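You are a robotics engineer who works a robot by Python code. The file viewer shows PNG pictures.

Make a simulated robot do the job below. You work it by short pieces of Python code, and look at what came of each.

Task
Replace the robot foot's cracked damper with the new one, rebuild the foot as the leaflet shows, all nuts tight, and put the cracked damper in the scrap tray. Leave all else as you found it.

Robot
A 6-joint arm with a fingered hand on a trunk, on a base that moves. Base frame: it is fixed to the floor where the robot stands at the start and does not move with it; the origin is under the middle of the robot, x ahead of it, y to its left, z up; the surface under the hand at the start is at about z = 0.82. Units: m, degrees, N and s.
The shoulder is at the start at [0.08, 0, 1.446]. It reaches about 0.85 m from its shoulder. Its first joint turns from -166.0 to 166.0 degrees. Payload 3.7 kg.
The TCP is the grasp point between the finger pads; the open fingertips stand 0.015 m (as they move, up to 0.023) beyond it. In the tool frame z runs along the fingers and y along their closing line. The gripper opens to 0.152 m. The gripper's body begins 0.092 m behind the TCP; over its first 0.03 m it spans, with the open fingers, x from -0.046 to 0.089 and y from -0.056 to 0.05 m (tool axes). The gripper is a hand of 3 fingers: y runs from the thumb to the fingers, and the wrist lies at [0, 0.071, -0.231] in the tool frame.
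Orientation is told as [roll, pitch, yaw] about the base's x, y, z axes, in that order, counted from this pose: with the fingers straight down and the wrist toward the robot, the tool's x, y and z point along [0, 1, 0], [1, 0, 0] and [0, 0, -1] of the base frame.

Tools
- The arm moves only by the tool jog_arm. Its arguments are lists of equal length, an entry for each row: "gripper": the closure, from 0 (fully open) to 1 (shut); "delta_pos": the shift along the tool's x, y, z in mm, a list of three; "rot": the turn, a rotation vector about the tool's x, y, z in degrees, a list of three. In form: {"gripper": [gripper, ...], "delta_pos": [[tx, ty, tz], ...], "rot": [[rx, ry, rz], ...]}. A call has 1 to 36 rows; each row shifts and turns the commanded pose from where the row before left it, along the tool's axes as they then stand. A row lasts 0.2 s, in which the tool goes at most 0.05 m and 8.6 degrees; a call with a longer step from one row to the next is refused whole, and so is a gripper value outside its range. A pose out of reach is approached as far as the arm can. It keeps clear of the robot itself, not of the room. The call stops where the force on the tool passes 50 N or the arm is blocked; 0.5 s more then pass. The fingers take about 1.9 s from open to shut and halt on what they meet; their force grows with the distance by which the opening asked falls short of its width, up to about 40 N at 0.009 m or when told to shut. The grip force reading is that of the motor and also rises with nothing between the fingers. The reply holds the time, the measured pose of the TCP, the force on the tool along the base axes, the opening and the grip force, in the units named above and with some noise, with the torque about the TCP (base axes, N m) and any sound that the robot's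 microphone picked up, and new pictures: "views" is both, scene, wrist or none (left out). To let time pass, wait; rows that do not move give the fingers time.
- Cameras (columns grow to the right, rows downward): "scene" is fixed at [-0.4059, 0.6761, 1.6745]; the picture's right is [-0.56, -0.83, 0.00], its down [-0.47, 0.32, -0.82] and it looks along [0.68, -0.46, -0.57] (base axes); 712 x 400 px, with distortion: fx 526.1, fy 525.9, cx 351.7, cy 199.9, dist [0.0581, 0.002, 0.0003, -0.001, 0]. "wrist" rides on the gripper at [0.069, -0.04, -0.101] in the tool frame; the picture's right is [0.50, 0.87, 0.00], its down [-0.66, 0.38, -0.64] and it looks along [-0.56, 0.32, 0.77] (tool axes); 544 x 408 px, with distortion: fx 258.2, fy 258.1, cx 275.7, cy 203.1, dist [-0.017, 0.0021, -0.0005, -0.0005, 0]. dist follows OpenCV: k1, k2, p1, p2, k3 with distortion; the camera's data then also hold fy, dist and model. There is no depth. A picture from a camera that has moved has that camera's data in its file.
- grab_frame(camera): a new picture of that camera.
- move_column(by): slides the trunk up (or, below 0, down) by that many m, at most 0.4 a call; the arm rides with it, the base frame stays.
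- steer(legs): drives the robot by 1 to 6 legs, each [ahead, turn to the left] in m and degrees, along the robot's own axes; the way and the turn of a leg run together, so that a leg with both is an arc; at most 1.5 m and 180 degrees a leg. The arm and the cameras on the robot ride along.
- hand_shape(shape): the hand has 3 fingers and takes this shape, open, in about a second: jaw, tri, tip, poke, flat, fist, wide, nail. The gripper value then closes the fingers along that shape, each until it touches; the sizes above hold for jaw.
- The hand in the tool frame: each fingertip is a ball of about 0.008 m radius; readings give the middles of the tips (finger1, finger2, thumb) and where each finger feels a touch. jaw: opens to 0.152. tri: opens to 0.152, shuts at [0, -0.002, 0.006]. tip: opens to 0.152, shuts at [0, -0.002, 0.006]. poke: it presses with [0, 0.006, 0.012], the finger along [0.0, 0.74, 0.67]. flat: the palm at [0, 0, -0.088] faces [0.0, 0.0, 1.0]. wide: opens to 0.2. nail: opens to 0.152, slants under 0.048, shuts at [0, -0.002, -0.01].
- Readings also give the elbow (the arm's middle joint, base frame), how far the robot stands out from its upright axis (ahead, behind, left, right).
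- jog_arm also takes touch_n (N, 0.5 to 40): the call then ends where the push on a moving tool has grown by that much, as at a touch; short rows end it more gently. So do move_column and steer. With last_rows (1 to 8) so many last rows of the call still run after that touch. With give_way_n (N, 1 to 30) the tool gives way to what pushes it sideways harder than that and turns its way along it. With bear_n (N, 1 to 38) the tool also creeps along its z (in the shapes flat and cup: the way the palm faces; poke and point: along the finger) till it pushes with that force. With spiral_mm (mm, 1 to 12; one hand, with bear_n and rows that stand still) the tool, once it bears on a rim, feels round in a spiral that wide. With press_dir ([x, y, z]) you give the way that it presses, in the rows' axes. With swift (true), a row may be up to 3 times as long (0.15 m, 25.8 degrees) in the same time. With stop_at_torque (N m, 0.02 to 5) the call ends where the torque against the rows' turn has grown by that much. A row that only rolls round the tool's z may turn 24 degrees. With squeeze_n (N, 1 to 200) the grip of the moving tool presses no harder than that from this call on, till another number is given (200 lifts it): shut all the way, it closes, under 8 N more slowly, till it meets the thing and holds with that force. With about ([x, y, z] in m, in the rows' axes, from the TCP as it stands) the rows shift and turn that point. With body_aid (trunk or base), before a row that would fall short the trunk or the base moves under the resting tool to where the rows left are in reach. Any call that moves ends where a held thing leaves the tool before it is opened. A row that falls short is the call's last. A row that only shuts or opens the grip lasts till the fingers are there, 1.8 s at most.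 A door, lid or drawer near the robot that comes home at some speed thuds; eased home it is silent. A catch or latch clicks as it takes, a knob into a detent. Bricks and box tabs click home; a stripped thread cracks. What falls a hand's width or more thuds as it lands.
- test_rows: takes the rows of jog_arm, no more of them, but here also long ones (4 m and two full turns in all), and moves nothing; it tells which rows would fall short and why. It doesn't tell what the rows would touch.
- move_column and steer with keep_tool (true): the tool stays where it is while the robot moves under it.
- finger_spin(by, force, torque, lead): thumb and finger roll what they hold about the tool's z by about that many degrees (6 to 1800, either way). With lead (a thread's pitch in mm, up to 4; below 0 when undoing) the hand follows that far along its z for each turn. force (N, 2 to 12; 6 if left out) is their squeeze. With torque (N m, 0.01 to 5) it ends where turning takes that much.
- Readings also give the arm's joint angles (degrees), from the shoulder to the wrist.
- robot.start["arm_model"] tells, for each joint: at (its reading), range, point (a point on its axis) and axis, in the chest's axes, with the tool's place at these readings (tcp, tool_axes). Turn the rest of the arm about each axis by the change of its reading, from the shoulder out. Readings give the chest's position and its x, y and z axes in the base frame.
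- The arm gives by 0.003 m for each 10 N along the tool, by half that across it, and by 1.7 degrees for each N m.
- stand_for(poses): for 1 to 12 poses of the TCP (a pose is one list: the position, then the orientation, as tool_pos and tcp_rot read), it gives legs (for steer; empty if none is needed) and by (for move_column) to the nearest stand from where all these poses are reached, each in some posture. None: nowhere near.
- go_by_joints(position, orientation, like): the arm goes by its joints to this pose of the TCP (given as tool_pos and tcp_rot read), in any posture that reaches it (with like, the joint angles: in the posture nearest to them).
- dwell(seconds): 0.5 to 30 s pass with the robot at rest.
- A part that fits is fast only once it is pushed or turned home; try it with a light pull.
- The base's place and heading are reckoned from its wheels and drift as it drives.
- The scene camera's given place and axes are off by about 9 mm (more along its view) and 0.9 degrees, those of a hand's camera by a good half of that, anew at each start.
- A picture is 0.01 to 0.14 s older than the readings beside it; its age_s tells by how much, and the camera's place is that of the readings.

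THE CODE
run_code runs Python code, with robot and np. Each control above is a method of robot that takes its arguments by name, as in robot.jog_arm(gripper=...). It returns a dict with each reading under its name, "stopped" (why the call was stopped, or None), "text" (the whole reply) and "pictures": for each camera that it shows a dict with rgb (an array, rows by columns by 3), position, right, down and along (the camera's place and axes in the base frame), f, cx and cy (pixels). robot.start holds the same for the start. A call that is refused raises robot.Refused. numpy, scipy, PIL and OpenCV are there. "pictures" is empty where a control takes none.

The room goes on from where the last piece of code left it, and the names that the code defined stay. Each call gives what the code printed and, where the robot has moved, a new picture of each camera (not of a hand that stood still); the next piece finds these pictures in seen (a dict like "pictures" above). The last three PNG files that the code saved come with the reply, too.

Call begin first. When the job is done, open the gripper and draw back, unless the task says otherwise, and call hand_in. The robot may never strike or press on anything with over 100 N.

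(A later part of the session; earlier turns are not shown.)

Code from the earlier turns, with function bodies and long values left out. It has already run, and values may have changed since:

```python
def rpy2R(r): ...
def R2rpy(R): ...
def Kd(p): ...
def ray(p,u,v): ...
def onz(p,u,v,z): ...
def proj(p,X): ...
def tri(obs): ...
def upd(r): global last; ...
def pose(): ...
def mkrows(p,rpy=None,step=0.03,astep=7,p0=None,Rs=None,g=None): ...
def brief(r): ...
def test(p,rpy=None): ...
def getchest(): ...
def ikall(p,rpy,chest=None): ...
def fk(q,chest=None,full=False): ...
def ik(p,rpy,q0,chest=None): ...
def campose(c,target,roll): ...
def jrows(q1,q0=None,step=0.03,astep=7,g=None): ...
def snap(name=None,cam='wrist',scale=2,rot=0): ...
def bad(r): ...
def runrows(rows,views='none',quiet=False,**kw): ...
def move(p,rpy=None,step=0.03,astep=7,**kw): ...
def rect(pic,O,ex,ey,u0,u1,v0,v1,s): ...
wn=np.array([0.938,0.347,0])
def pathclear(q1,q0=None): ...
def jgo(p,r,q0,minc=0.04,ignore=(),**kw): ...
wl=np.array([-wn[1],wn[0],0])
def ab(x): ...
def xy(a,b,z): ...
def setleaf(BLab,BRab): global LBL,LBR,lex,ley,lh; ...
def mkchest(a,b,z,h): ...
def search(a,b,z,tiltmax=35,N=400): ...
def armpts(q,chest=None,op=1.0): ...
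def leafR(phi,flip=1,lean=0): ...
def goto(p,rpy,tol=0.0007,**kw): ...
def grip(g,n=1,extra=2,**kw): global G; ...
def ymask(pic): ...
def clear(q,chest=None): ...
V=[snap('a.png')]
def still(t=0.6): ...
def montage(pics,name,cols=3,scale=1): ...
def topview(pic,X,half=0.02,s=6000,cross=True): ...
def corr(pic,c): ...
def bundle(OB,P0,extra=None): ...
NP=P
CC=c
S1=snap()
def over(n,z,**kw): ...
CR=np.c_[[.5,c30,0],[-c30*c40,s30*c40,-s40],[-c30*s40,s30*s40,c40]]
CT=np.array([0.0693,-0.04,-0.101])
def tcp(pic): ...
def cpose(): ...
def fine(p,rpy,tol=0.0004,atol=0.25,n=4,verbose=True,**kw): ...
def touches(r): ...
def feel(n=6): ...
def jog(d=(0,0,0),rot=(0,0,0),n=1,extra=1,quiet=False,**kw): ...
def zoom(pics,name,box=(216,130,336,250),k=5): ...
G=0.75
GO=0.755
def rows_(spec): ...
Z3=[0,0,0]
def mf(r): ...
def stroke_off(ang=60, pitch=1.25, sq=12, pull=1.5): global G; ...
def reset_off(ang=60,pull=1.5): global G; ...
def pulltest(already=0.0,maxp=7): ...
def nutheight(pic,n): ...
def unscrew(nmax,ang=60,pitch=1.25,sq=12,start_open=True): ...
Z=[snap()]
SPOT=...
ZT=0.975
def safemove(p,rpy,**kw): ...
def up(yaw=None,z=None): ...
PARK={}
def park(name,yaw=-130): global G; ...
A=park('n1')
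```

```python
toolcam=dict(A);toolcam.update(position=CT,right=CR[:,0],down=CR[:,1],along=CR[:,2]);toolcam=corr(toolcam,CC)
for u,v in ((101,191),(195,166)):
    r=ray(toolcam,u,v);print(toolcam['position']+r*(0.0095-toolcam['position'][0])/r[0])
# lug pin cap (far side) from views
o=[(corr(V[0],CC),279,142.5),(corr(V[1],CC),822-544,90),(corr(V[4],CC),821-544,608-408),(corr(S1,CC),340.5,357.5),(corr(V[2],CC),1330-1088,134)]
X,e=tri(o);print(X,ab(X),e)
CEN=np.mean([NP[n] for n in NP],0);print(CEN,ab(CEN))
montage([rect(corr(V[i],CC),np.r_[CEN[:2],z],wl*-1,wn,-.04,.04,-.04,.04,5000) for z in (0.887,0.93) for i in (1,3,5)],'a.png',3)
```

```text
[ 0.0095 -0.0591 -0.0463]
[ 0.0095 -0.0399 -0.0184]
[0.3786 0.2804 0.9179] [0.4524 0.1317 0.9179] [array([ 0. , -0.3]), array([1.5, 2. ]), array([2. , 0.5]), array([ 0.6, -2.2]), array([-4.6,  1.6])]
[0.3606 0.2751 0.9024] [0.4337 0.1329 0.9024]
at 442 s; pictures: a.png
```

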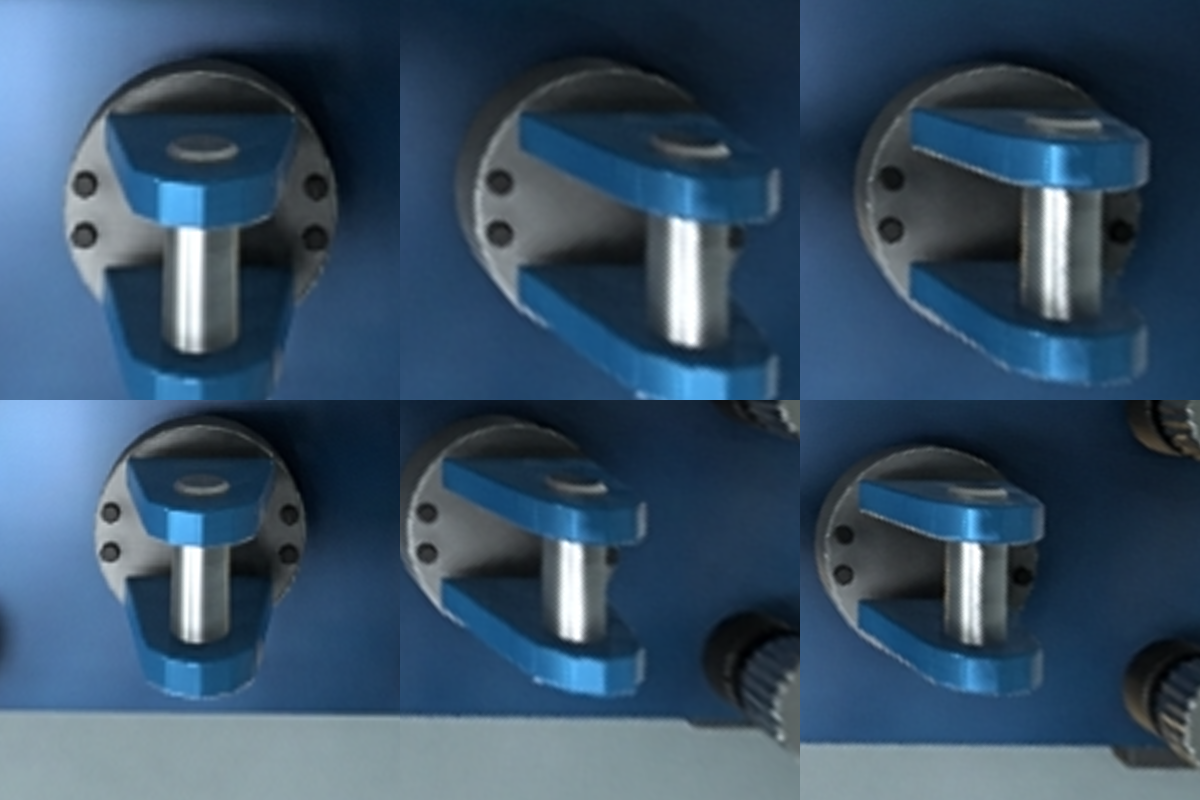

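```python
def approach(n,yaw,z=0.9025,g=0.70):
    global G
    up();G=g
    safemove(np.r_[NP[n][:2],ZT],[0,0,yaw],quiet=True)
    safemove(np.r_[NP[n][:2],z+0.022],[0,0,yaw],quiet=True)
    fine(np.r_[NP[n][:2],z+0.022],[0,0,yaw],n=1)
    fine(np.r_[NP[n][:2],z],[0,0,yaw],n=2,touch_n=4)
approach('n4',-125);Z=[snap()]
grip(GO,1,0);grip(1.0,1,4,squeeze_n=25);c=feel(2)
for i in range(10):
    r=jog(rot=(0,0,-3),n=1,extra=3,quiet=True);print(r['tcp_rot'][2],r['ft_torque'],mf(r),r['grasp_force'])
    if i in (0,2,4,9): Z.append(snap())
zoom(Z,'b.png',k=4)
```

```text
fine 0 err mm [-1.69 -0.85  0.62] [0.31 0.45 0.39] read [-0.2 -1.3  1.2] F [0.0, 0.4, -0.2]
fine 1 err mm [-0.85  0.22  0.4 ] [-0.32 -0.16 -0.13] read [-0.7 -0.2 -0.5] F [-0.1, -0.1, -0.3]
t 449.3 pos [0.418, 0.2226, 0.9025] rot [-0.2, -0.1, -125.3] F [-0.1, 0.4, -0.4] T [0.01, 0.04, 0.02] w 0.0364 gf 0.1 J [-8.5, 1.9, 0.0, 104.9, 17.5, -70.8, 153.6] stop None
   >> mean force: [-0.1, -0.18, -0.23]
   >> touch: [[0.0134, 0.0079, 0.0047], -, -]
   >> joints allow a turn about the tool's z of: [10.0, -80.0]
t 451.3 pos [0.4173, 0.224, 0.9023] rot [-0.2, -0.1, -125.2] F [-0.2, 2.3, 0.2] T [0.05, -0.04, 0.03] w 0.0231 gf 25.1 J [-8.6, 1.9, 0.0, 104.8, 17.6, -70.6, 153.6] stop None
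   >> mean force: [0.01, 1.39, 0.22]
   >> touch: [[0.0144, 0.0079, 0.0046], [-0.0087, 0.0054, 0.0046], [0.0011, -0.012, 0.0062]]
   >> joints allow a turn about the tool's z of: [10.0, -80.0]
tips [[17.7, 10.6, 5.7], [-14.5, 7.4, 4.6], [0.0, -16.9, 5.9]] centre [2.39 1.  ] r 18.06 F [-0.23  2.86  0.24] T [ 0.04  -0.01   0.005]
touch [[14.0, 7.8, 5.2], [-9.1, 5.9, 4.9], [1.0, -12.0, 5.8]]
-122.2 [0.01, 0.01, -0.1] [-1.73  1.68 -0.22] 24.8
-119.3 [0.02, 0.02, -0.23] [-2.05  1.64  0.06] 25.4
-116.4 [0.08, 0.0, -0.28] [-2.59  2.33 -0.1 ] 25.4
-113.6 [0.0, 0.02, -0.27] [-2.24  1.69 -0.03] 24.9
-110.4 [0.01, 0.05, -0.27] [-2.76  1.64 -0.05] 25.1
-107.4 [0.05, 0.05, -0.25] [-3.05  2.24 -0.1 ] 25.3
-104.5 [0.01, 0.02, -0.23] [-2.47  2.12 -0.06] 25.0
-101.5 [0.03, 0.0, -0.27] [-2.14  2.    0.04] 24.8
-98.4 [0.04, 0.02, -0.26] [-2.74  1.59 -0.06] 24.9
-95.4 [0.03, 0.03, -0.26] [-2.58  1.57 -0.04] 24.9
at 465 s; pictures: scene, wrist, b.png
```

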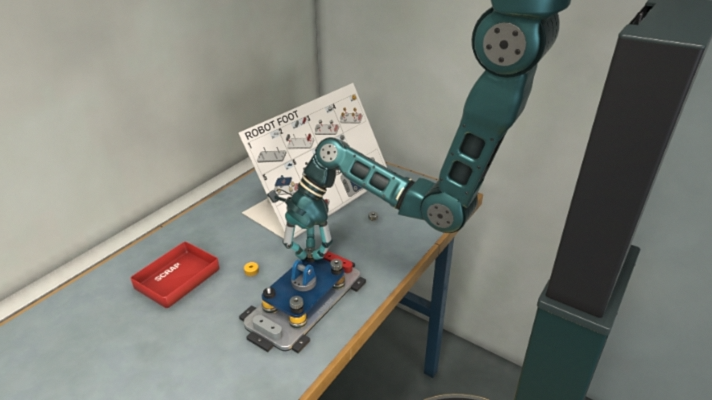

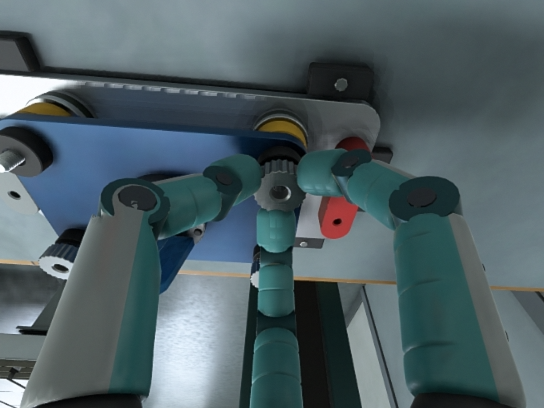

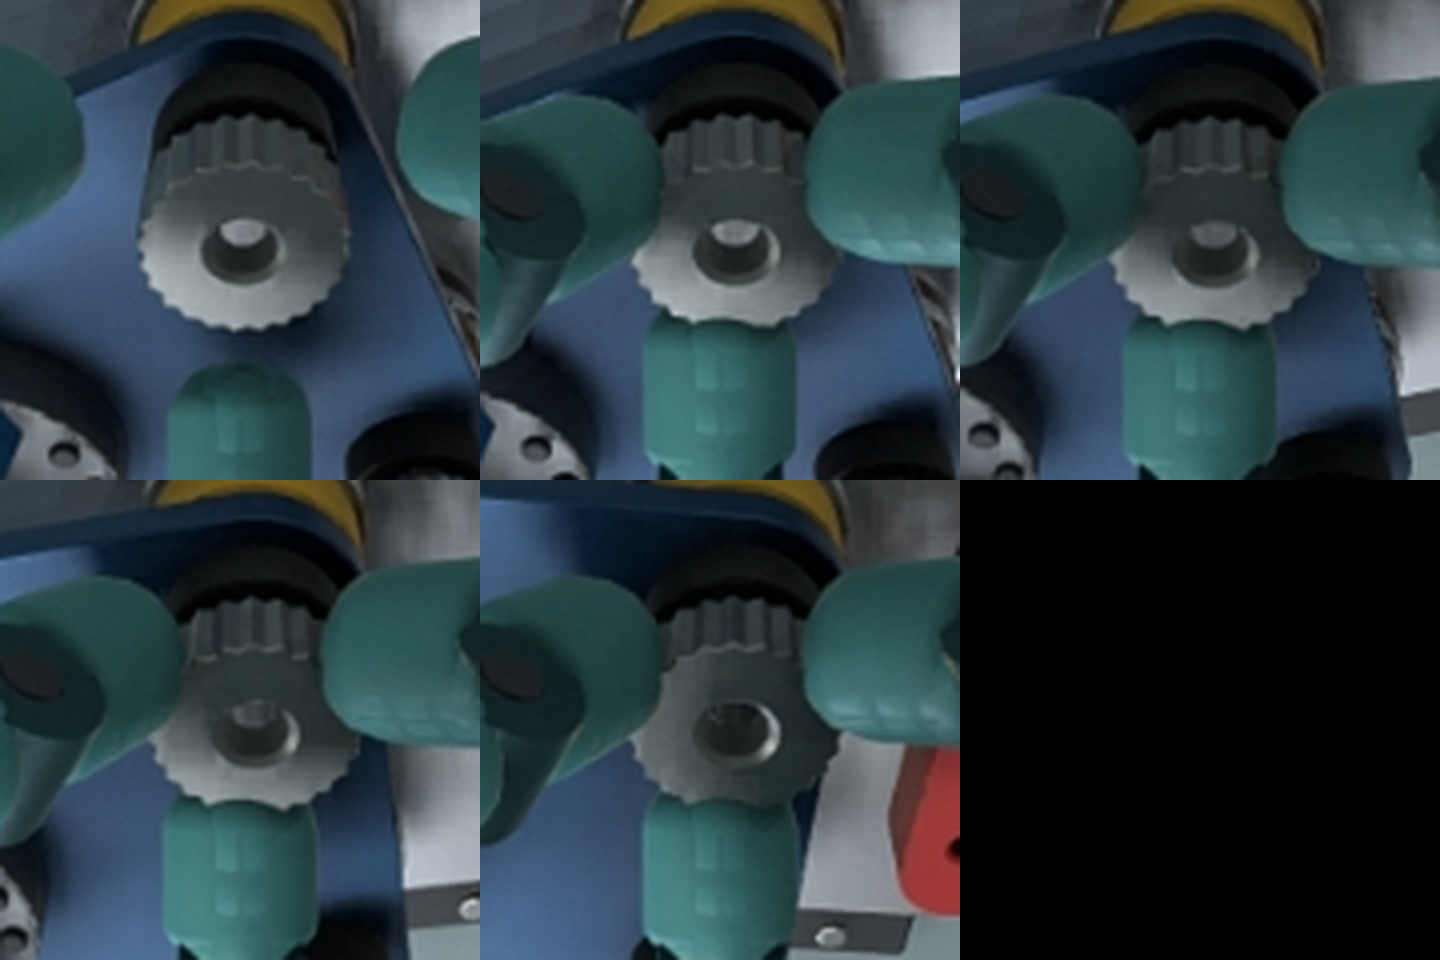

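```python
Z=[]
for i in range(8):
    r=jog(rot=(0,0,-4),n=1,extra=3,quiet=True);print(r['tcp_rot'][2],r['ft_torque'],mf(r),r['grasp_force'])
    if i<6: Z.append(snap())
zoom(Z,'b.png',k=4)
```

```text
-91.3 [0.0, 0.01, -0.23] [-3.8   0.18 -0.24] 24.7
-87.4 [-0.02, 0.04, -0.2] [-3.94 -0.16  0.1 ] 24.9
-83.2 [-0.01, -0.01, -0.2] [-3.08 -0.5   0.17] 24.4
-79.4 [-0.02, -0.02, -0.23] [-2.89 -0.77 -0.01] 25.0
-75.4 [-0.03, 0.01, -0.17] [-2.11 -2.06 -0.03] 25.1
-71.3 [-0.02, 0.0, -0.19] [-2.03 -2.43  0.15] 25.2
-67.1 [0.01, 0.01, -0.19] [-1.89 -2.08  0.  ] 24.6
-63.7 [-0.01, 0.02, -0.18] [-2.15 -2.15 -0.37] 25.2
at 476 s; pictures: scene, wrist, b.png
```

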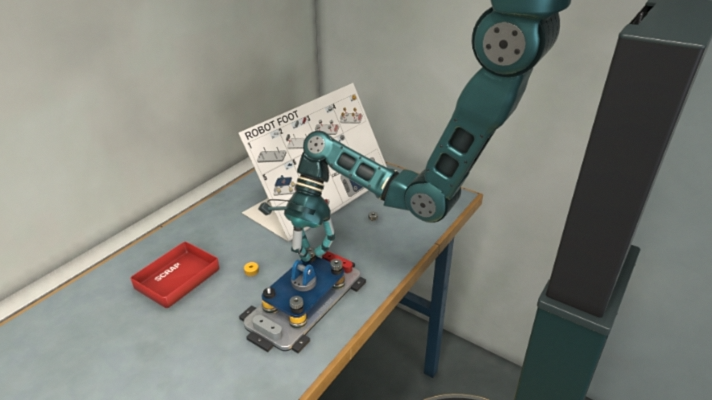

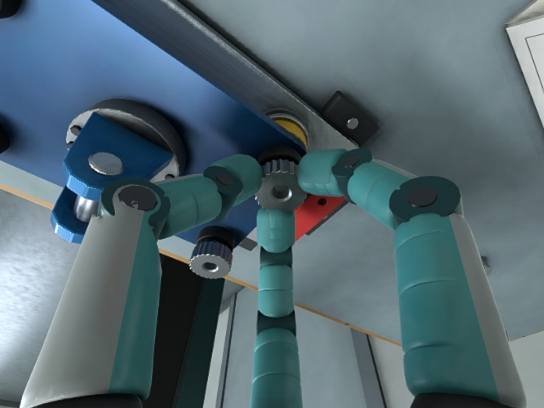

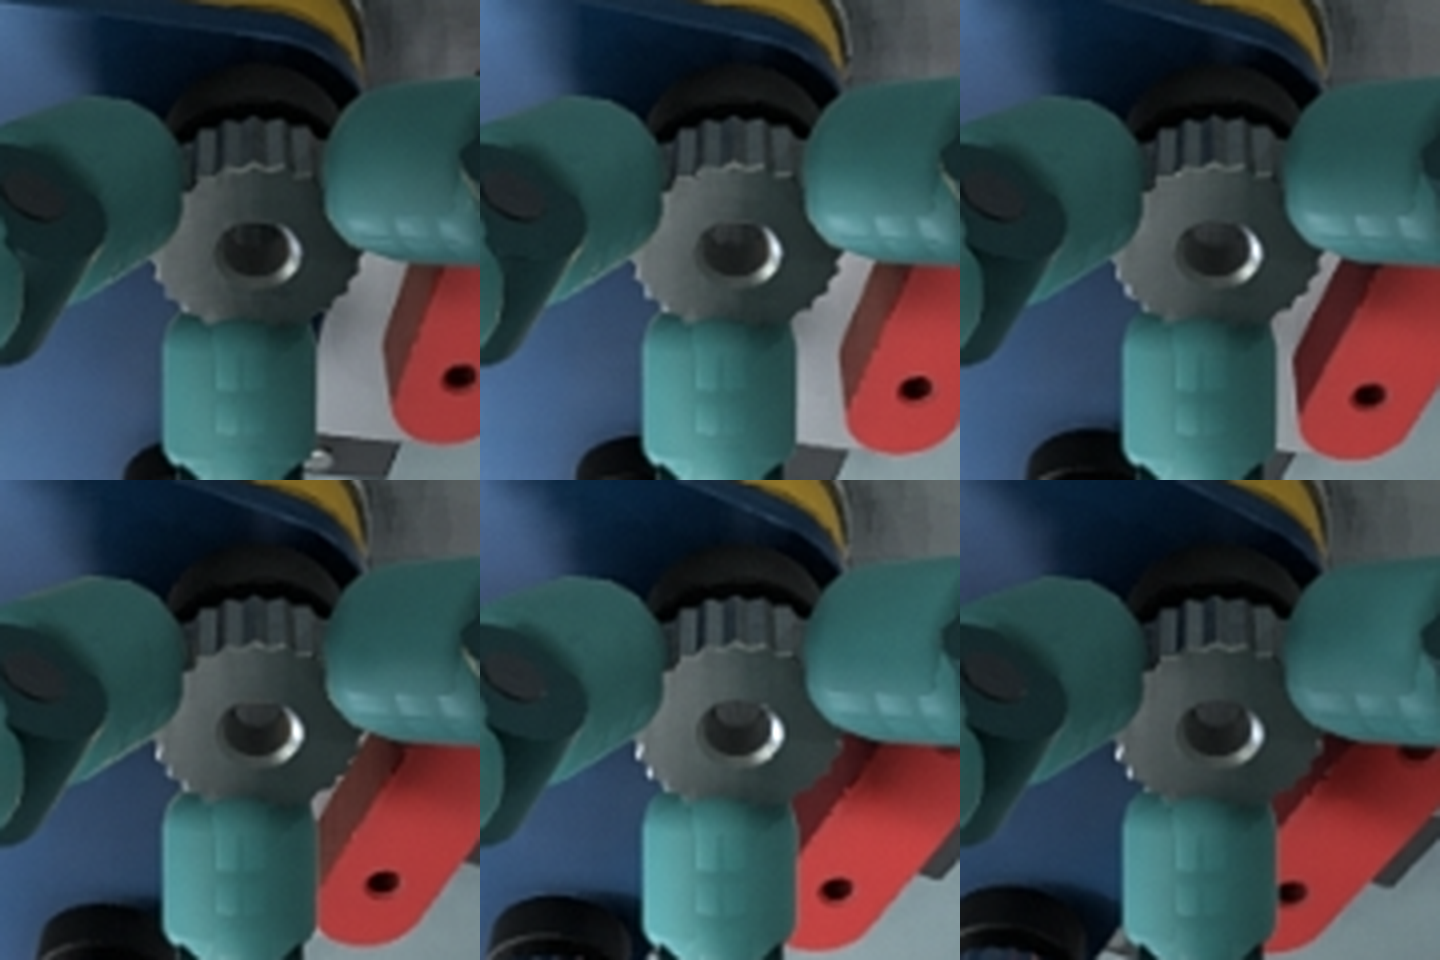

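```python
reset_off(60,0)
fine(np.r_[NP['n4'][:2],0.9025],[0,0,-125],n=2)
free=unscrew(3,pitch=1.0,sq=22)
free=free or unscrew(13,pitch=1.0)
zoom([snap()],'b.png')
```

```text
fine 1 err mm [ 0.78 -0.25 -0.25] [ 0.1  -0.11  0.17] read [ 0.7  1.4 -1. ] F [-0.2, 0.7, -0.6]
0 [-2.14  0.11  0.12] [-2.29  0.93 -1.91] -0.07 [0.4202, 0.2234, 0.9009] 0.0221 2.0
1 [-1.73  1.35  0.07] [-2.15  1.56 -2.36] -0.05 [0.4202, 0.2238, 0.901] 0.02 2.0
2 [-1.65  0.38  0.15] [-2.   -1.64 -4.67] -0.01 [0.4203, 0.2223, 0.9025] 0.0213 2.0
0 [-1.85  0.62  0.02] [-1.45  0.01 -2.26] -0.01 [0.4196, 0.2235, 0.9017] 0.0216 2.0
1 [-2.65 -0.93 -0.16] [-2.64 -0.78 -3.85] -0.03 [0.4186, 0.2224, 0.9015] 0.0229 2.0
2 [-2.46 -0.97  0.17] [-2.79 -0.88 -2.9 ] -0.02 [0.4198, 0.2229, 0.9012] 0.0236 2.0
3 [-2.25  0.53  0.47] [-2.12  1.54 -3.63] 0.0 [0.4203, 0.2241, 0.9011] 0.0198 2.0
4 [-1.81  1.72  0.19] [-1.8   1.39 -1.91] -0.03 [0.4196, 0.2238, 0.902] 0.0196 2.0
5 [-3.07 -0.15  0.1 ] [-2.58  0.64 -4.54] -0.01 [0.4212, 0.2238, 0.9007] 0.0205 2.0
6 [-1.44 -2.66  0.23] [-0.39 -0.98 -4.1 ] 0.01 [0.4197, 0.2228, 0.901] 0.0213 2.0
7 [-0.71  0.21  0.08] [-1.95 -0.42 -4.24] -0.01 [0.4213, 0.2225, 0.9031] 0.0208 2.0
8 [-1.77  0.33  0.35] [-2.29  1.06 -3.87] -0.01 [0.42, 0.2228, 0.901] 0.0193 2.0
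9 [-1.09 -0.3   0.05] [-1.99  1.12 -4.31] -0.03 [0.4212, 0.2227, 0.9012] 0.0205 2.0
10 [-0.78 -1.26  0.18] [-0.18 -0.13 -4.26] -0.03 [0.4206, 0.2228, 0.9011] 0.0237 2.0
11 [-2.2   1.09 -0.23] [-2.06  1.8  -4.11] -0.04 [0.4199, 0.2232, 0.9013] 0.0206 2.0
12 [-1.88  0.88  0.16] [-1.13  0.4  -3.62] 0.01 [0.4201, 0.2232, 0.9019] 0.0229 2.0
at 580 s; pictures: scene, wrist, b.png
```

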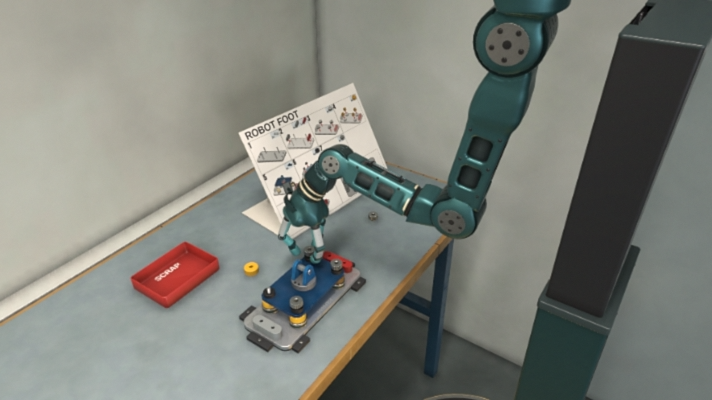

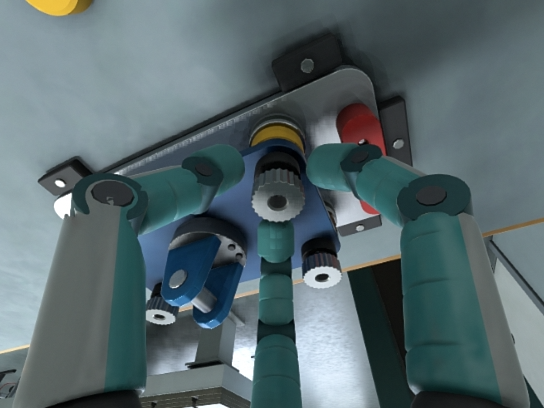

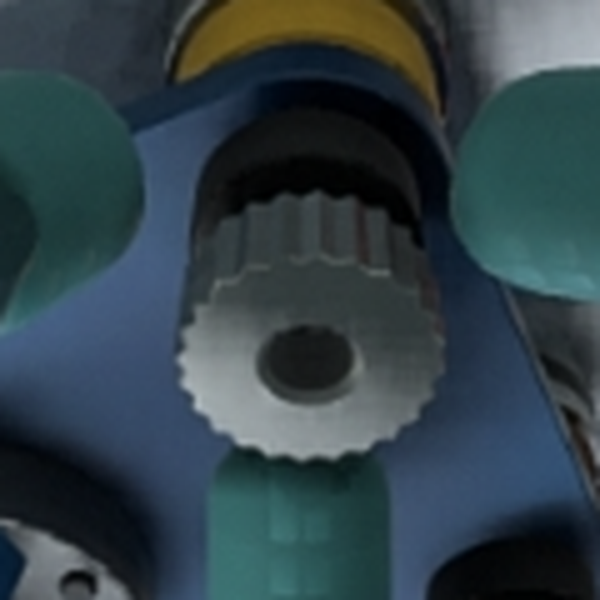

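```python
def unscrew2(n,yaw0,k0,nmax):
    k=k0
    for i in range(nmax):
        if i%4==0: fine(np.r_[NP[n][:2],0.903+k/6*0.001],[0,0,yaw0],n=1,tol=0.0009,atol=0.5,verbose=False)
        sq=22 if k<3 else 12
        if k<18:
            global G
            G=1.0
            r=runrows(rows_([(1,Z3,Z3)]*(4 if k<3 else 2)+[(1,[0,0,-1/24],[0,0,-15])]*4+[(1,Z3,Z3)]*2),quiet=True,squeeze_n=sq)
            k+=1;print(k,mf(r),r['ft_torque'][2],r['tool_pos'],r['width']);reset_off(60,0);continue
        f0,f1,T,r=stroke_off(60,1.0,sq,pull=2.0);tot=2.0;free=False;k+=1
        if f1[2]>-1.8: free,tot,f1=pulltest(2.0)
        print(k,f0,f1,T[2],r['tool_pos'],r['width'],tot)
        if free: print('FREE',k);return True,k
        reset_off(60,tot)
    return False,k
free,k=unscrew2('n4',-125,17,14)
if free: jog((0,0,-28),n=7)
snap('a.png');
```

```text
18 [ 2.68 -2.38  0.16] -0.04 [0.4193, 0.2219, 0.9034] 0.0205
19 [ 0.41 -0.44  1.6 ] [ 2.13 -1.4  -3.85] 0.01 [0.4193, 0.2237, 0.9042] 0.0202 3.75
20 [ 2.35 -1.21  1.17] [ 1.55 -1.45 -5.41] -0.04 [0.418, 0.2214, 0.9047] 0.019 3.75
21 [ 1.26 -4.04  0.01] [ 0.84 -1.27 -2.78] -0.01 [0.4187, 0.2215, 0.9038] 0.0223 2.0
22 [ 2.08 -1.49  0.01] [ 2.27 -1.56 -3.6 ] -0.02 [0.4203, 0.2211, 0.9059] 0.0233 2.0
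23 [-0.43 -0.64 -0.11] [-1.33 -2.07 -4.73] -0.02 [0.4196, 0.2217, 0.9062] 0.0218 2.0
24 [ 0.44 -0.27 -0.21] [ 1.52  1.58 -2.99] -0.05 [0.4204, 0.2222, 0.9087] 0.0213 2.0
25 [-0.81 -0.39 -0.05] [ 0.06 -0.06 -0.53] 0.01 [0.4198, 0.222, 0.9096] 0.0215 7.25
FREE 25
t 635.0 pos [0.4199, 0.2213, 0.9417] rot [-0.2, 0.2, -64.8] F [-0.3, 0.8, -0.3] T [0.0, -0.03, -0.04] w 0.0215 gf 12.2 J [-2.1, 13.6, 0.0, 98.2, 42.7, -108.6, 102.7] stop None
   >> touch: [[0.0119, 0.0069, 0.0055], [-0.0107, 0.0061, 0.0062], [-0.0003, -0.0131, 0.006]]
   >> joints allow a turn about the tool's z of: [70.0, -10.0]
at 635 s; pictures: scene, wrist, a.png
```

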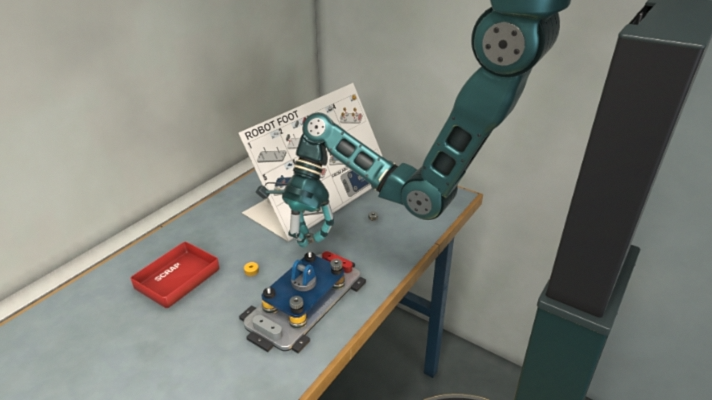

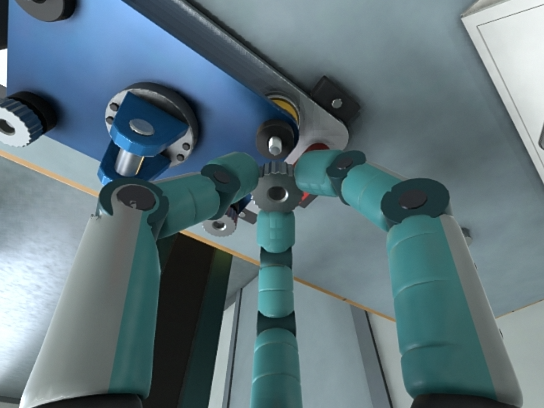

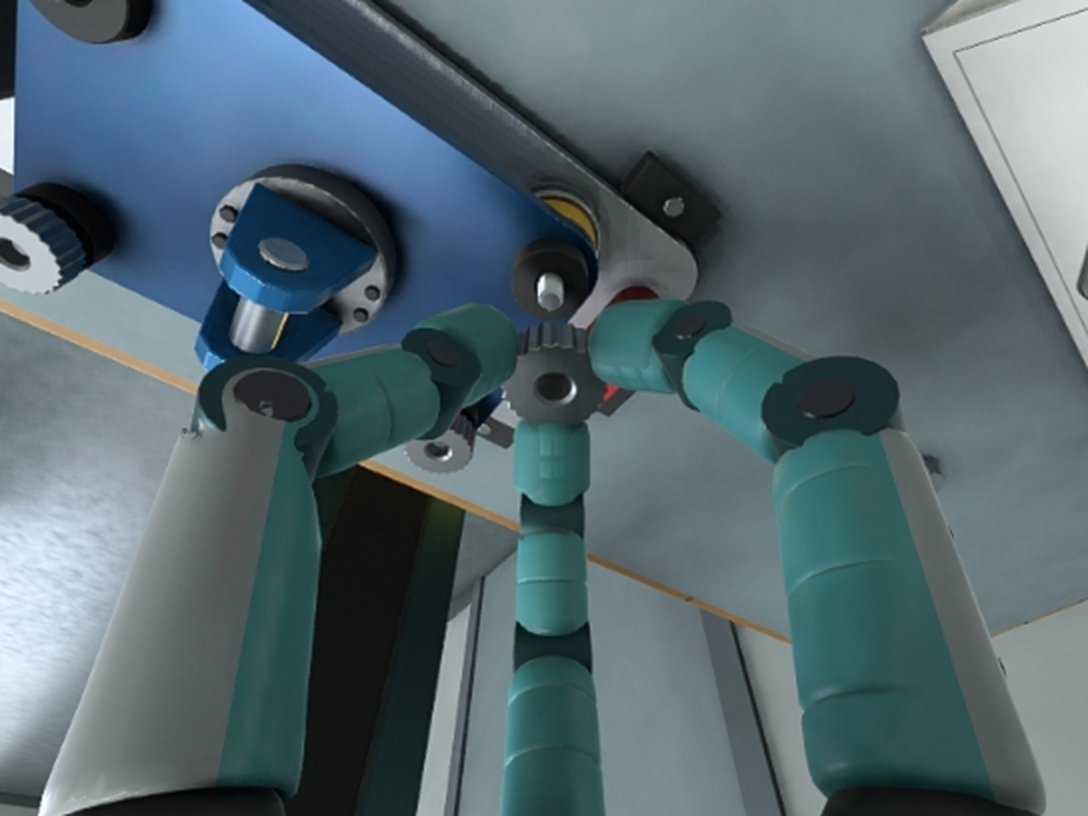

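```python
up(-105);park('n4')
for y in (-128,-68):
    q,e=ik(np.r_[NP['n3'][:2],0.945],[0,0,y],[0,20,0,80,20,-70,140.]);print(y,np.round(q),e)
approach('n3',-128)
grip(GO,1,0)
free,k=unscrew2('n3',-128,0,12)
```

```text
t 642.5 pos [0.4945, 0.0219, 0.8389] rot [-0.2, 0.0, -130.0] F [-0.3, -0.2, 0.3] T [0.02, -0.03, -0.02] w 0.0215 gf 11.9 J [28.7, 7.7, 0.0, 83.7, 35.4, -71.6, 116.1] stop stopped in row 8: the force on the tool changed by as much as was asked; the commanded pose now lies on the row's line, as far along as the tool got
   >> touch: [[0.0113, 0.0068, 0.0061], [-0.0112, 0.006, 0.0051], [0.0, -0.0128, 0.0055]]
   >> joints allow a turn about the tool's z of: [40.0, -90.0]
   >> stopped in row 8: the force on the tool changed by as much as was asked; the commanded pose now lies on the row's line, as far along as the tool got
down [0.4945, 0.0219, 0.8389] [-0.3, -0.2, 0.3] [[0.0113, 0.0068, 0.0061], [-0.0112, 0.006, 0.0051], [0.0, -0.0128, 0.0055]]
t 644.3 pos [0.494, 0.0224, 0.8386] rot [-0.2, 0.0, -130.0] F [0.3, -0.1, 0.8] T [-0.04, -0.01, -0.02] w 0.0427 gf 0.2 J [28.6, 7.6, 0.0, 83.8, 35.4, -71.5, 116.1] stop None
   >> mean force: [-0.33, -0.05, 0.48]
   >> joints allow a turn about the tool's z of: [40.0, -90.0]
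-128 [-12.  -9.   0. 126.  13. -79. 162.] 2.203229136727139e-06
-68 [  -3.    1.    0.  116.   43. -109.  109.] 1.2883778536016988e-06
fine 0 err mm [ 1.43  1.12 -0.21] [-0.08 -0.13  0.02] read [-0.2 -0.4  0.8] F [0.1, -0.5, 0.2]
fine 1 err mm [-0.95  1.18  0.29] [-0.11 -0.09 -0.04] read [ 1.2 -0.6  0.4] F [-0.6, 0.2, -0.1]
t 654.3 pos [0.3487, 0.1976, 0.9032] rot [0.0, -0.2, -128.0] F [-0.3, -0.3, -0.1] T [0.03, 0.01, -0.01] w 0.037 gf 0.1 J [-12.4, -10.7, 0.0, 117.8, 13.2, -69.3, 160.1] stop None
   >> mean force: [-0.11, -0.36, -0.07]
   >> joints allow a turn about the tool's z of: [0.0, -80.0]
1 [ 0.09 -0.44 -0.14] -0.13 [0.3499, 0.1951, 0.9035] 0.0225
2 [ 1.95 -1.16  0.37] -0.07 [0.3493, 0.1961, 0.9024] 0.0224
3 [ 2.06 -1.46 -0.09] 0.0 [0.3493, 0.1965, 0.9024] 0.0223
4 [ 1.11 -2.56  0.39] -0.02 [0.3497, 0.1943, 0.904] 0.0233
5 [ 1.23 -3.68  0.35] -0.01 [0.3467, 0.1964, 0.9013] 0.0202
6 [-0.58 -2.39  0.49] -0.03 [0.3465, 0.1967, 0.8999] 0.0197
7 [ 0.93 -1.97  0.04] 0.0 [0.3478, 0.1959, 0.9004] 0.0228
8 [ 1.01 -3.41 -0.19] -0.06 [0.3474, 0.196, 0.9012] 0.0214
9 [-1.38 -1.88  0.56] -0.01 [0.3483, 0.1952, 0.9029] 0.0236
10 [-0.88 -2.09  0.24] -0.01 [0.3501, 0.1967, 0.903] 0.0233
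11 [-1.83  1.26  0.8 ] -0.02 [0.3476, 0.1965, 0.9025] 0.0212
12 [-0.65 -1.39  0.25] -0.04 [0.3483, 0.1972, 0.9022] 0.0222
at 721 s; pictures: scene, wrist
```

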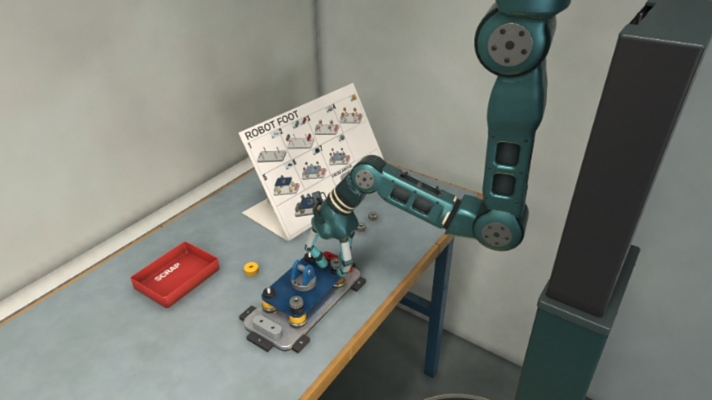

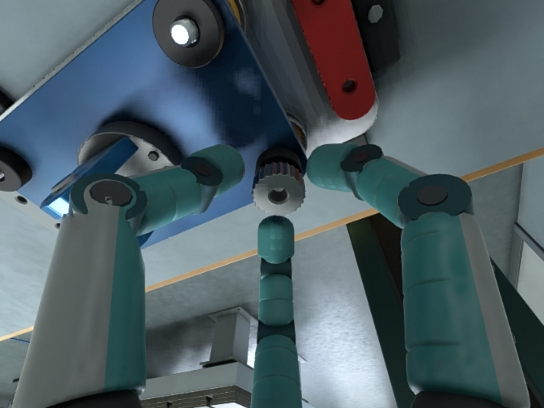

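```python
free,k=unscrew2('n3',-128,k,18)
if free: jog((0,0,-20),n=5)
snap('a.png');
```

```text
13 [0.05 0.71 0.43] -0.01 [0.3487, 0.1964, 0.9041] 0.0236
14 [-0.11  2.05  0.14] -0.02 [0.3495, 0.197, 0.9035] 0.0219
15 [0.11 0.28 0.97] -0.01 [0.3498, 0.1971, 0.9038] 0.0225
16 [ 0.66 -0.87  0.11] 0.0 [0.35, 0.1968, 0.9029] 0.0243
17 [ 1.68 -1.74 -0.11] -0.05 [0.3465, 0.1956, 0.905] 0.0204
18 [-0.31 -2.33  0.31] -0.06 [0.348, 0.1959, 0.9062] 0.0222
19 [-0.39 -3.3   0.18] [-0.6  -2.45 -3.98] 0.01 [0.3473, 0.1968, 0.9059] 0.0201 2.0
20 [ 0.09 -0.47  0.24] [ 1.69 -1.62 -4.27] -0.01 [0.3469, 0.1969, 0.9063] 0.0224 2.0
21 [-1.56 -4.44 -0.03] [-0.94 -3.84 -2.11] -0.06 [0.348, 0.1961, 0.9068] 0.0218 2.0
22 [ 0.1  -0.66 -0.02] [-1.12 -2.04 -5.71] 0.0 [0.3493, 0.1973, 0.9069] 0.0207 2.0
23 [-1.29 -2.18 -0.12] [-2.07 -2.07 -2.83] -0.03 [0.3475, 0.1976, 0.9058] 0.0207 2.0
24 [-1.26 -1.99  0.65] [-1.3  -2.19 -4.16] -0.05 [0.3476, 0.1971, 0.9061] 0.0211 2.0
25 [-0.99 -0.72  0.44] [-0.2  -0.13 -0.81] -0.02 [0.3481, 0.197, 0.9076] 0.0206 7.25
FREE 25
t 798.1 pos [0.3516, 0.198, 0.9347] rot [0.0, -0.3, -68.2] F [0.4, -0.3, -0.1] T [0.02, -0.01, -0.01] w 0.0205 gf 8.6 J [-3.5, 0.5, 0.0, 113.6, 42.0, -107.3, 107.2] stop None
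   >> touch: [[0.013, 0.0067, 0.0058], [-0.0115, 0.007, 0.0057], [0.0002, -0.0115, 0.0068]]
   >> joints allow a turn about the tool's z of: [60.0, -10.0]
at 798 s; pictures: scene, wrist, a.png
```

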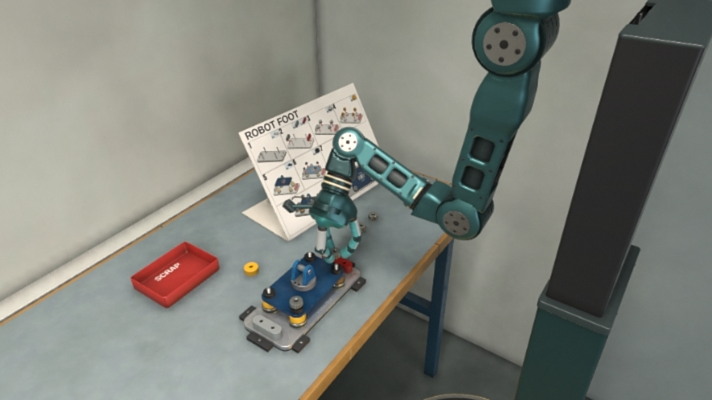

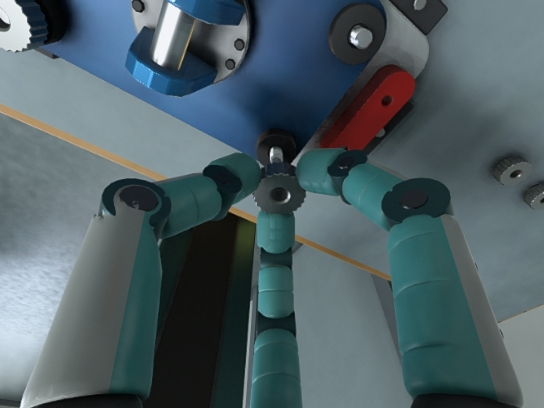

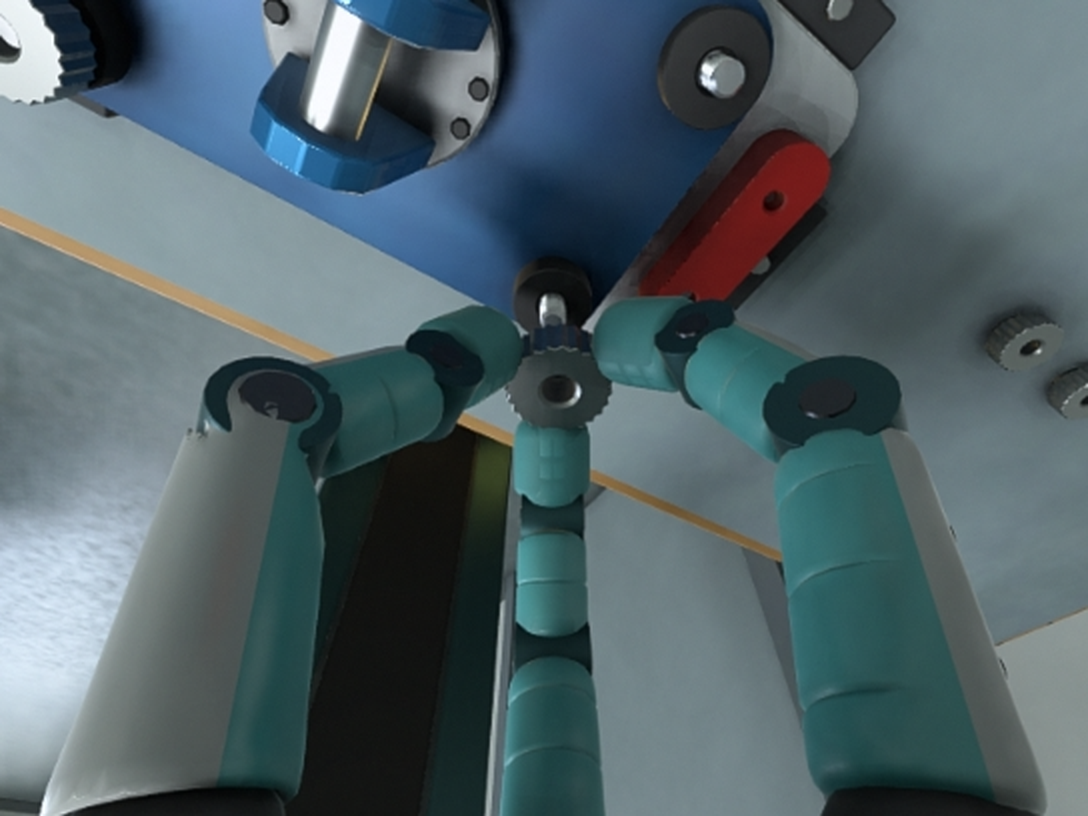

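```python
up(-105);park('n3')
for y in (-108,-48):
    q,e=ik(np.r_[NP['n2'][:2],0.94],[0,0,y],[0,20,0,80,20,-70,140.]);print(y,np.round(q),e)
q,e=ik(np.r_[NP['n2'][:2],ZT],[0,0,-108],[0,20,0,80,20,-70,140.]);print(np.round(q),e)
approach('n2',-108)
grip(GO,1,0)
free,k=unscrew2('n2',-108,0,12)
```

```text
t 806.5 pos [0.4017, -0.075, 0.8386] rot [0.0, 0.0, -130.0] F [0.1, -0.1, -0.5] T [0.01, 0.0, 0.01] w 0.0202 gf 9.8 J [50.9, -2.1, 0.0, 95.3, 39.5, -86.4, 99.1] stop stopped in row 11: the force on the tool changed by as much as was asked; the commanded pose now lies on the row's line, as far along as the tool got
   >> touch: [[0.013, 0.0068, 0.0056], [-0.0103, 0.0055, 0.0064], [0.0001, -0.0119, 0.0058]]
   >> joints allow a turn about the tool's z of: [60.0, -50.0]
   >> stopped in row 11: the force on the tool changed by as much as was asked; the commanded pose now lies on the row's line, as far along as the tool got
down [0.4017, -0.075, 0.8386] [0.1, -0.1, -0.5] [[0.013, 0.0068, 0.0056], [-0.0103, 0.0055, 0.0064], [0.0001, -0.0119, 0.0058]]
t 808.0 pos [0.4019, -0.075, 0.8383] rot [0.0, 0.0, -130.0] F [0.2, 0.9, 0.7] T [-0.02, 0.03, 0.03] w 0.0407 gf 0.0 J [50.9, -2.0, 0.0, 95.2, 39.5, -86.4, 99.1] stop None
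   >> mean force: [-0.11, 0.18, 0.65]
   >> joints allow a turn about the tool's z of: [60.0, -50.0]
-108 [-35.   2.   0. 113.  11. -76. 164.] 1.4599238184607156e-05
-48 [ -27.   11.    0.  102.   41. -104.  109.] 5.90219639858533e-06
[-35.   4.   0. 119.  11. -84. 166.] 3.3575166396932585e-05
fine 0 err mm [0.45 0.82 1.38] [-0.46 -0.04 -0.11] read [ 0.8 -1.2 -1.2] F [0.7, -1.1, 0.2]
fine 1 err mm [ 1.46  0.32 -0.18] [0.17 0.11 0.2 ] read [-0.7 -0.1  0.5] F [-0.6, 0.7, 0.2]
t 818.0 pos [0.3023, 0.3283, 0.903] rot [0.2, 0.1, -107.8] F [0.7, 0.1, -0.4] T [0.03, -0.02, 0.01] w 0.0365 gf 0.0 J [-34.9, 0.3, 0.0, 106.6, 11.6, -68.5, 162.3] stop None
   >> mean force: [0.1, 0.1, 0.02]
   >> joints allow a turn about the tool's z of: [0.0, -90.0]
1 [ 0.84 -0.26  0.06] -0.1 [0.3023, 0.3278, 0.902] 0.0204
2 [0.26 0.38 0.86] -0.07 [0.3004, 0.3264, 0.9029] 0.0212
3 [ 0.49 -0.59  0.58] -0.03 [0.3006, 0.3267, 0.9036] 0.0212
4 [2.7  0.87 0.14] -0.01 [0.3011, 0.3285, 0.9005] 0.0225
5 [-0.46 -0.21  0.42] -0.01 [0.3007, 0.3289, 0.9007] 0.0218
6 [-0.03 -0.52  0.17] -0.03 [0.3012, 0.3285, 0.9006] 0.0218
7 [ 2.52 -2.65  1.64] 0.01 [0.3008, 0.327, 0.9029] 0.0218
8 [ 0.46 -0.71  0.85] -0.03 [0.2993, 0.3274, 0.9026] 0.0209
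9 [ 0.69 -0.35  0.31] -0.03 [0.3011, 0.3284, 0.9021] 0.02
10 [ 0.32 -0.15  0.2 ] 0.0 [0.3014, 0.3265, 0.903] 0.024
11 [-0.55 -1.28  0.5 ] -0.03 [0.3013, 0.3286, 0.9036] 0.0212
12 [-0.47 -1.37 -0.34] -0.01 [0.3018, 0.3272, 0.9025] 0.0203
at 885 s; pictures: scene, wrist
```

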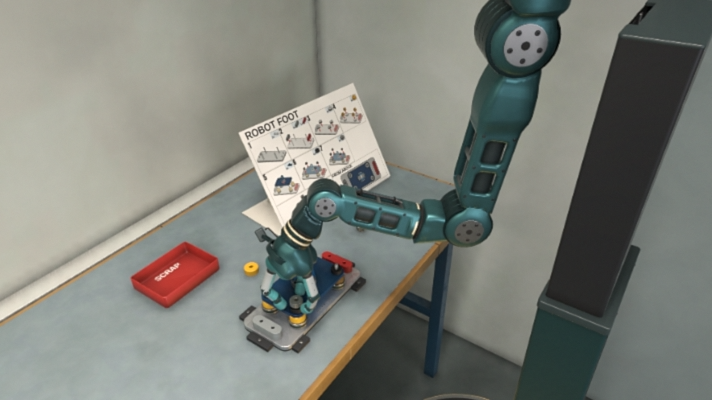

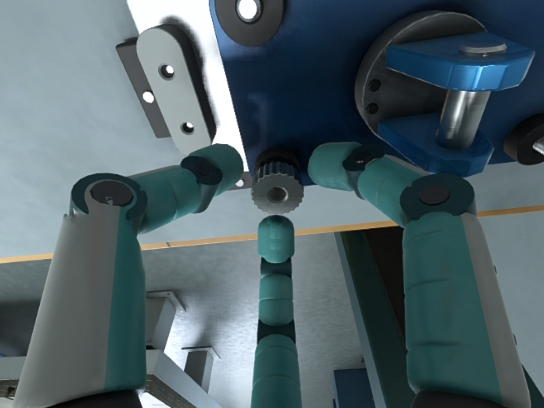

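```python
free,k=unscrew2('n2',-108,k,18)
if free:
    jog((0,0,-20),n=5);snap('a.png')
    up(-95);park('n2');up();snap('b.png')
```

```text
13 [-1.88  1.31  0.26] -0.02 [0.3007, 0.3294, 0.9041] 0.0223
14 [ 0.   -1.02 -0.13] 0.03 [0.3015, 0.3274, 0.9034] 0.0221
15 [-0.47 -0.31  0.6 ] -0.03 [0.3018, 0.3271, 0.9034] 0.0203
16 [ 0.85 -0.72  0.46] -0.03 [0.3009, 0.3265, 0.9035] 0.0241
17 [ 2.38 -1.74 -0.04] -0.01 [0.3002, 0.327, 0.9035] 0.0242
18 [-0.02  1.65  0.7 ] -0.04 [0.3005, 0.3262, 0.9048] 0.0212
19 [0.21 0.95 0.19] [ 0.12  1.92 -2.58] -0.03 [0.3018, 0.3274, 0.9041] 0.0193 2.0
20 [0.89 0.08 0.46] [ 1.97 -0.75 -3.26] -0.01 [0.3018, 0.3278, 0.9067] 0.0228 2.0
21 [1.89 2.56 0.75] [ 2.06  3.27 -5.84] -0.02 [0.3017, 0.3275, 0.9063] 0.0206 3.75
22 [2.84 3.41 0.05] [ 1.44  4.43 -4.05] -0.04 [0.304, 0.3269, 0.9066] 0.022 2.0
23 [ 0.99  3.32 -0.11] [ 1.23  3.53 -3.35] -0.02 [0.3019, 0.3283, 0.9065] 0.0208 2.0
24 [-0.12  2.7   0.53] [-0.05  3.49 -3.42] -0.03 [0.3032, 0.3281, 0.9077] 0.0195 2.0
25 [ 1.09 -2.07 -0.33] [ 0.12  0.18 -0.17] 0.02 [0.3009, 0.3278, 0.9083] 0.0224 7.25
FREE 25
t 968.3 pos [0.2995, 0.3284, 0.9339] rot [-0.4, 0.1, -48.1] F [0.3, -0.1, -0.9] T [0.01, -0.01, 0.0] w 0.022 gf 8.7 J [-27.2, 10.4, 0.0, 101.0, 41.2, -103.1, 108.4] stop None
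   >> touch: [[0.0118, 0.0064, 0.006], [-0.0101, 0.0059, 0.0057], [0.0004, -0.0135, 0.0064]]
   >> joints allow a turn about the tool's z of: [60.0, -20.0]
t 978.2 pos [0.4563, -0.0531, 0.8387] rot [-0.2, 0.2, -130.1] F [-0.5, 0.4, 0.9] T [-0.02, -0.01, 0.0] w 0.0224 gf 12.3 J [42.8, 4.9, 0.0, 87.1, 38.8, -80.6, 104.8] stop stopped in row 10: the force on the tool changed by as much as was asked; the commanded pose now lies on the row's line, as far along as the tool got
   >> touch: [[0.0125, 0.0068, 0.0065], [-0.0104, 0.006, 0.0064], [-0.0007, -0.0131, 0.0066]]
   >> joints allow a turn about the tool's z of: [50.0, -60.0]
   >> stopped in row 10: the force on the tool changed by as much as was asked; the commanded pose now lies on the row's line, as far along as the tool got
down [0.4563, -0.0531, 0.8387] [-0.5, 0.4, 0.9] [[0.0125, 0.0068, 0.0065], [-0.0104, 0.006, 0.0064], [-0.0007, -0.0131, 0.0066]]
t 979.7 pos [0.4563, -0.0532, 0.8386] rot [-0.2, 0.2, -130.1] F [0.1, -0.2, 0.7] T [0.01, 0.0, -0.02] w 0.0432 gf 0.1 J [42.8, 4.9, 0.0, 87.1, 38.8, -80.5, 104.8] stop None
   >> mean force: [-0.12, 0.05, 0.34]
   >> joints allow a turn about the tool's z of: [50.0, -60.0]
at 982 s; pictures: scene, wrist, a.png, b.png
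```

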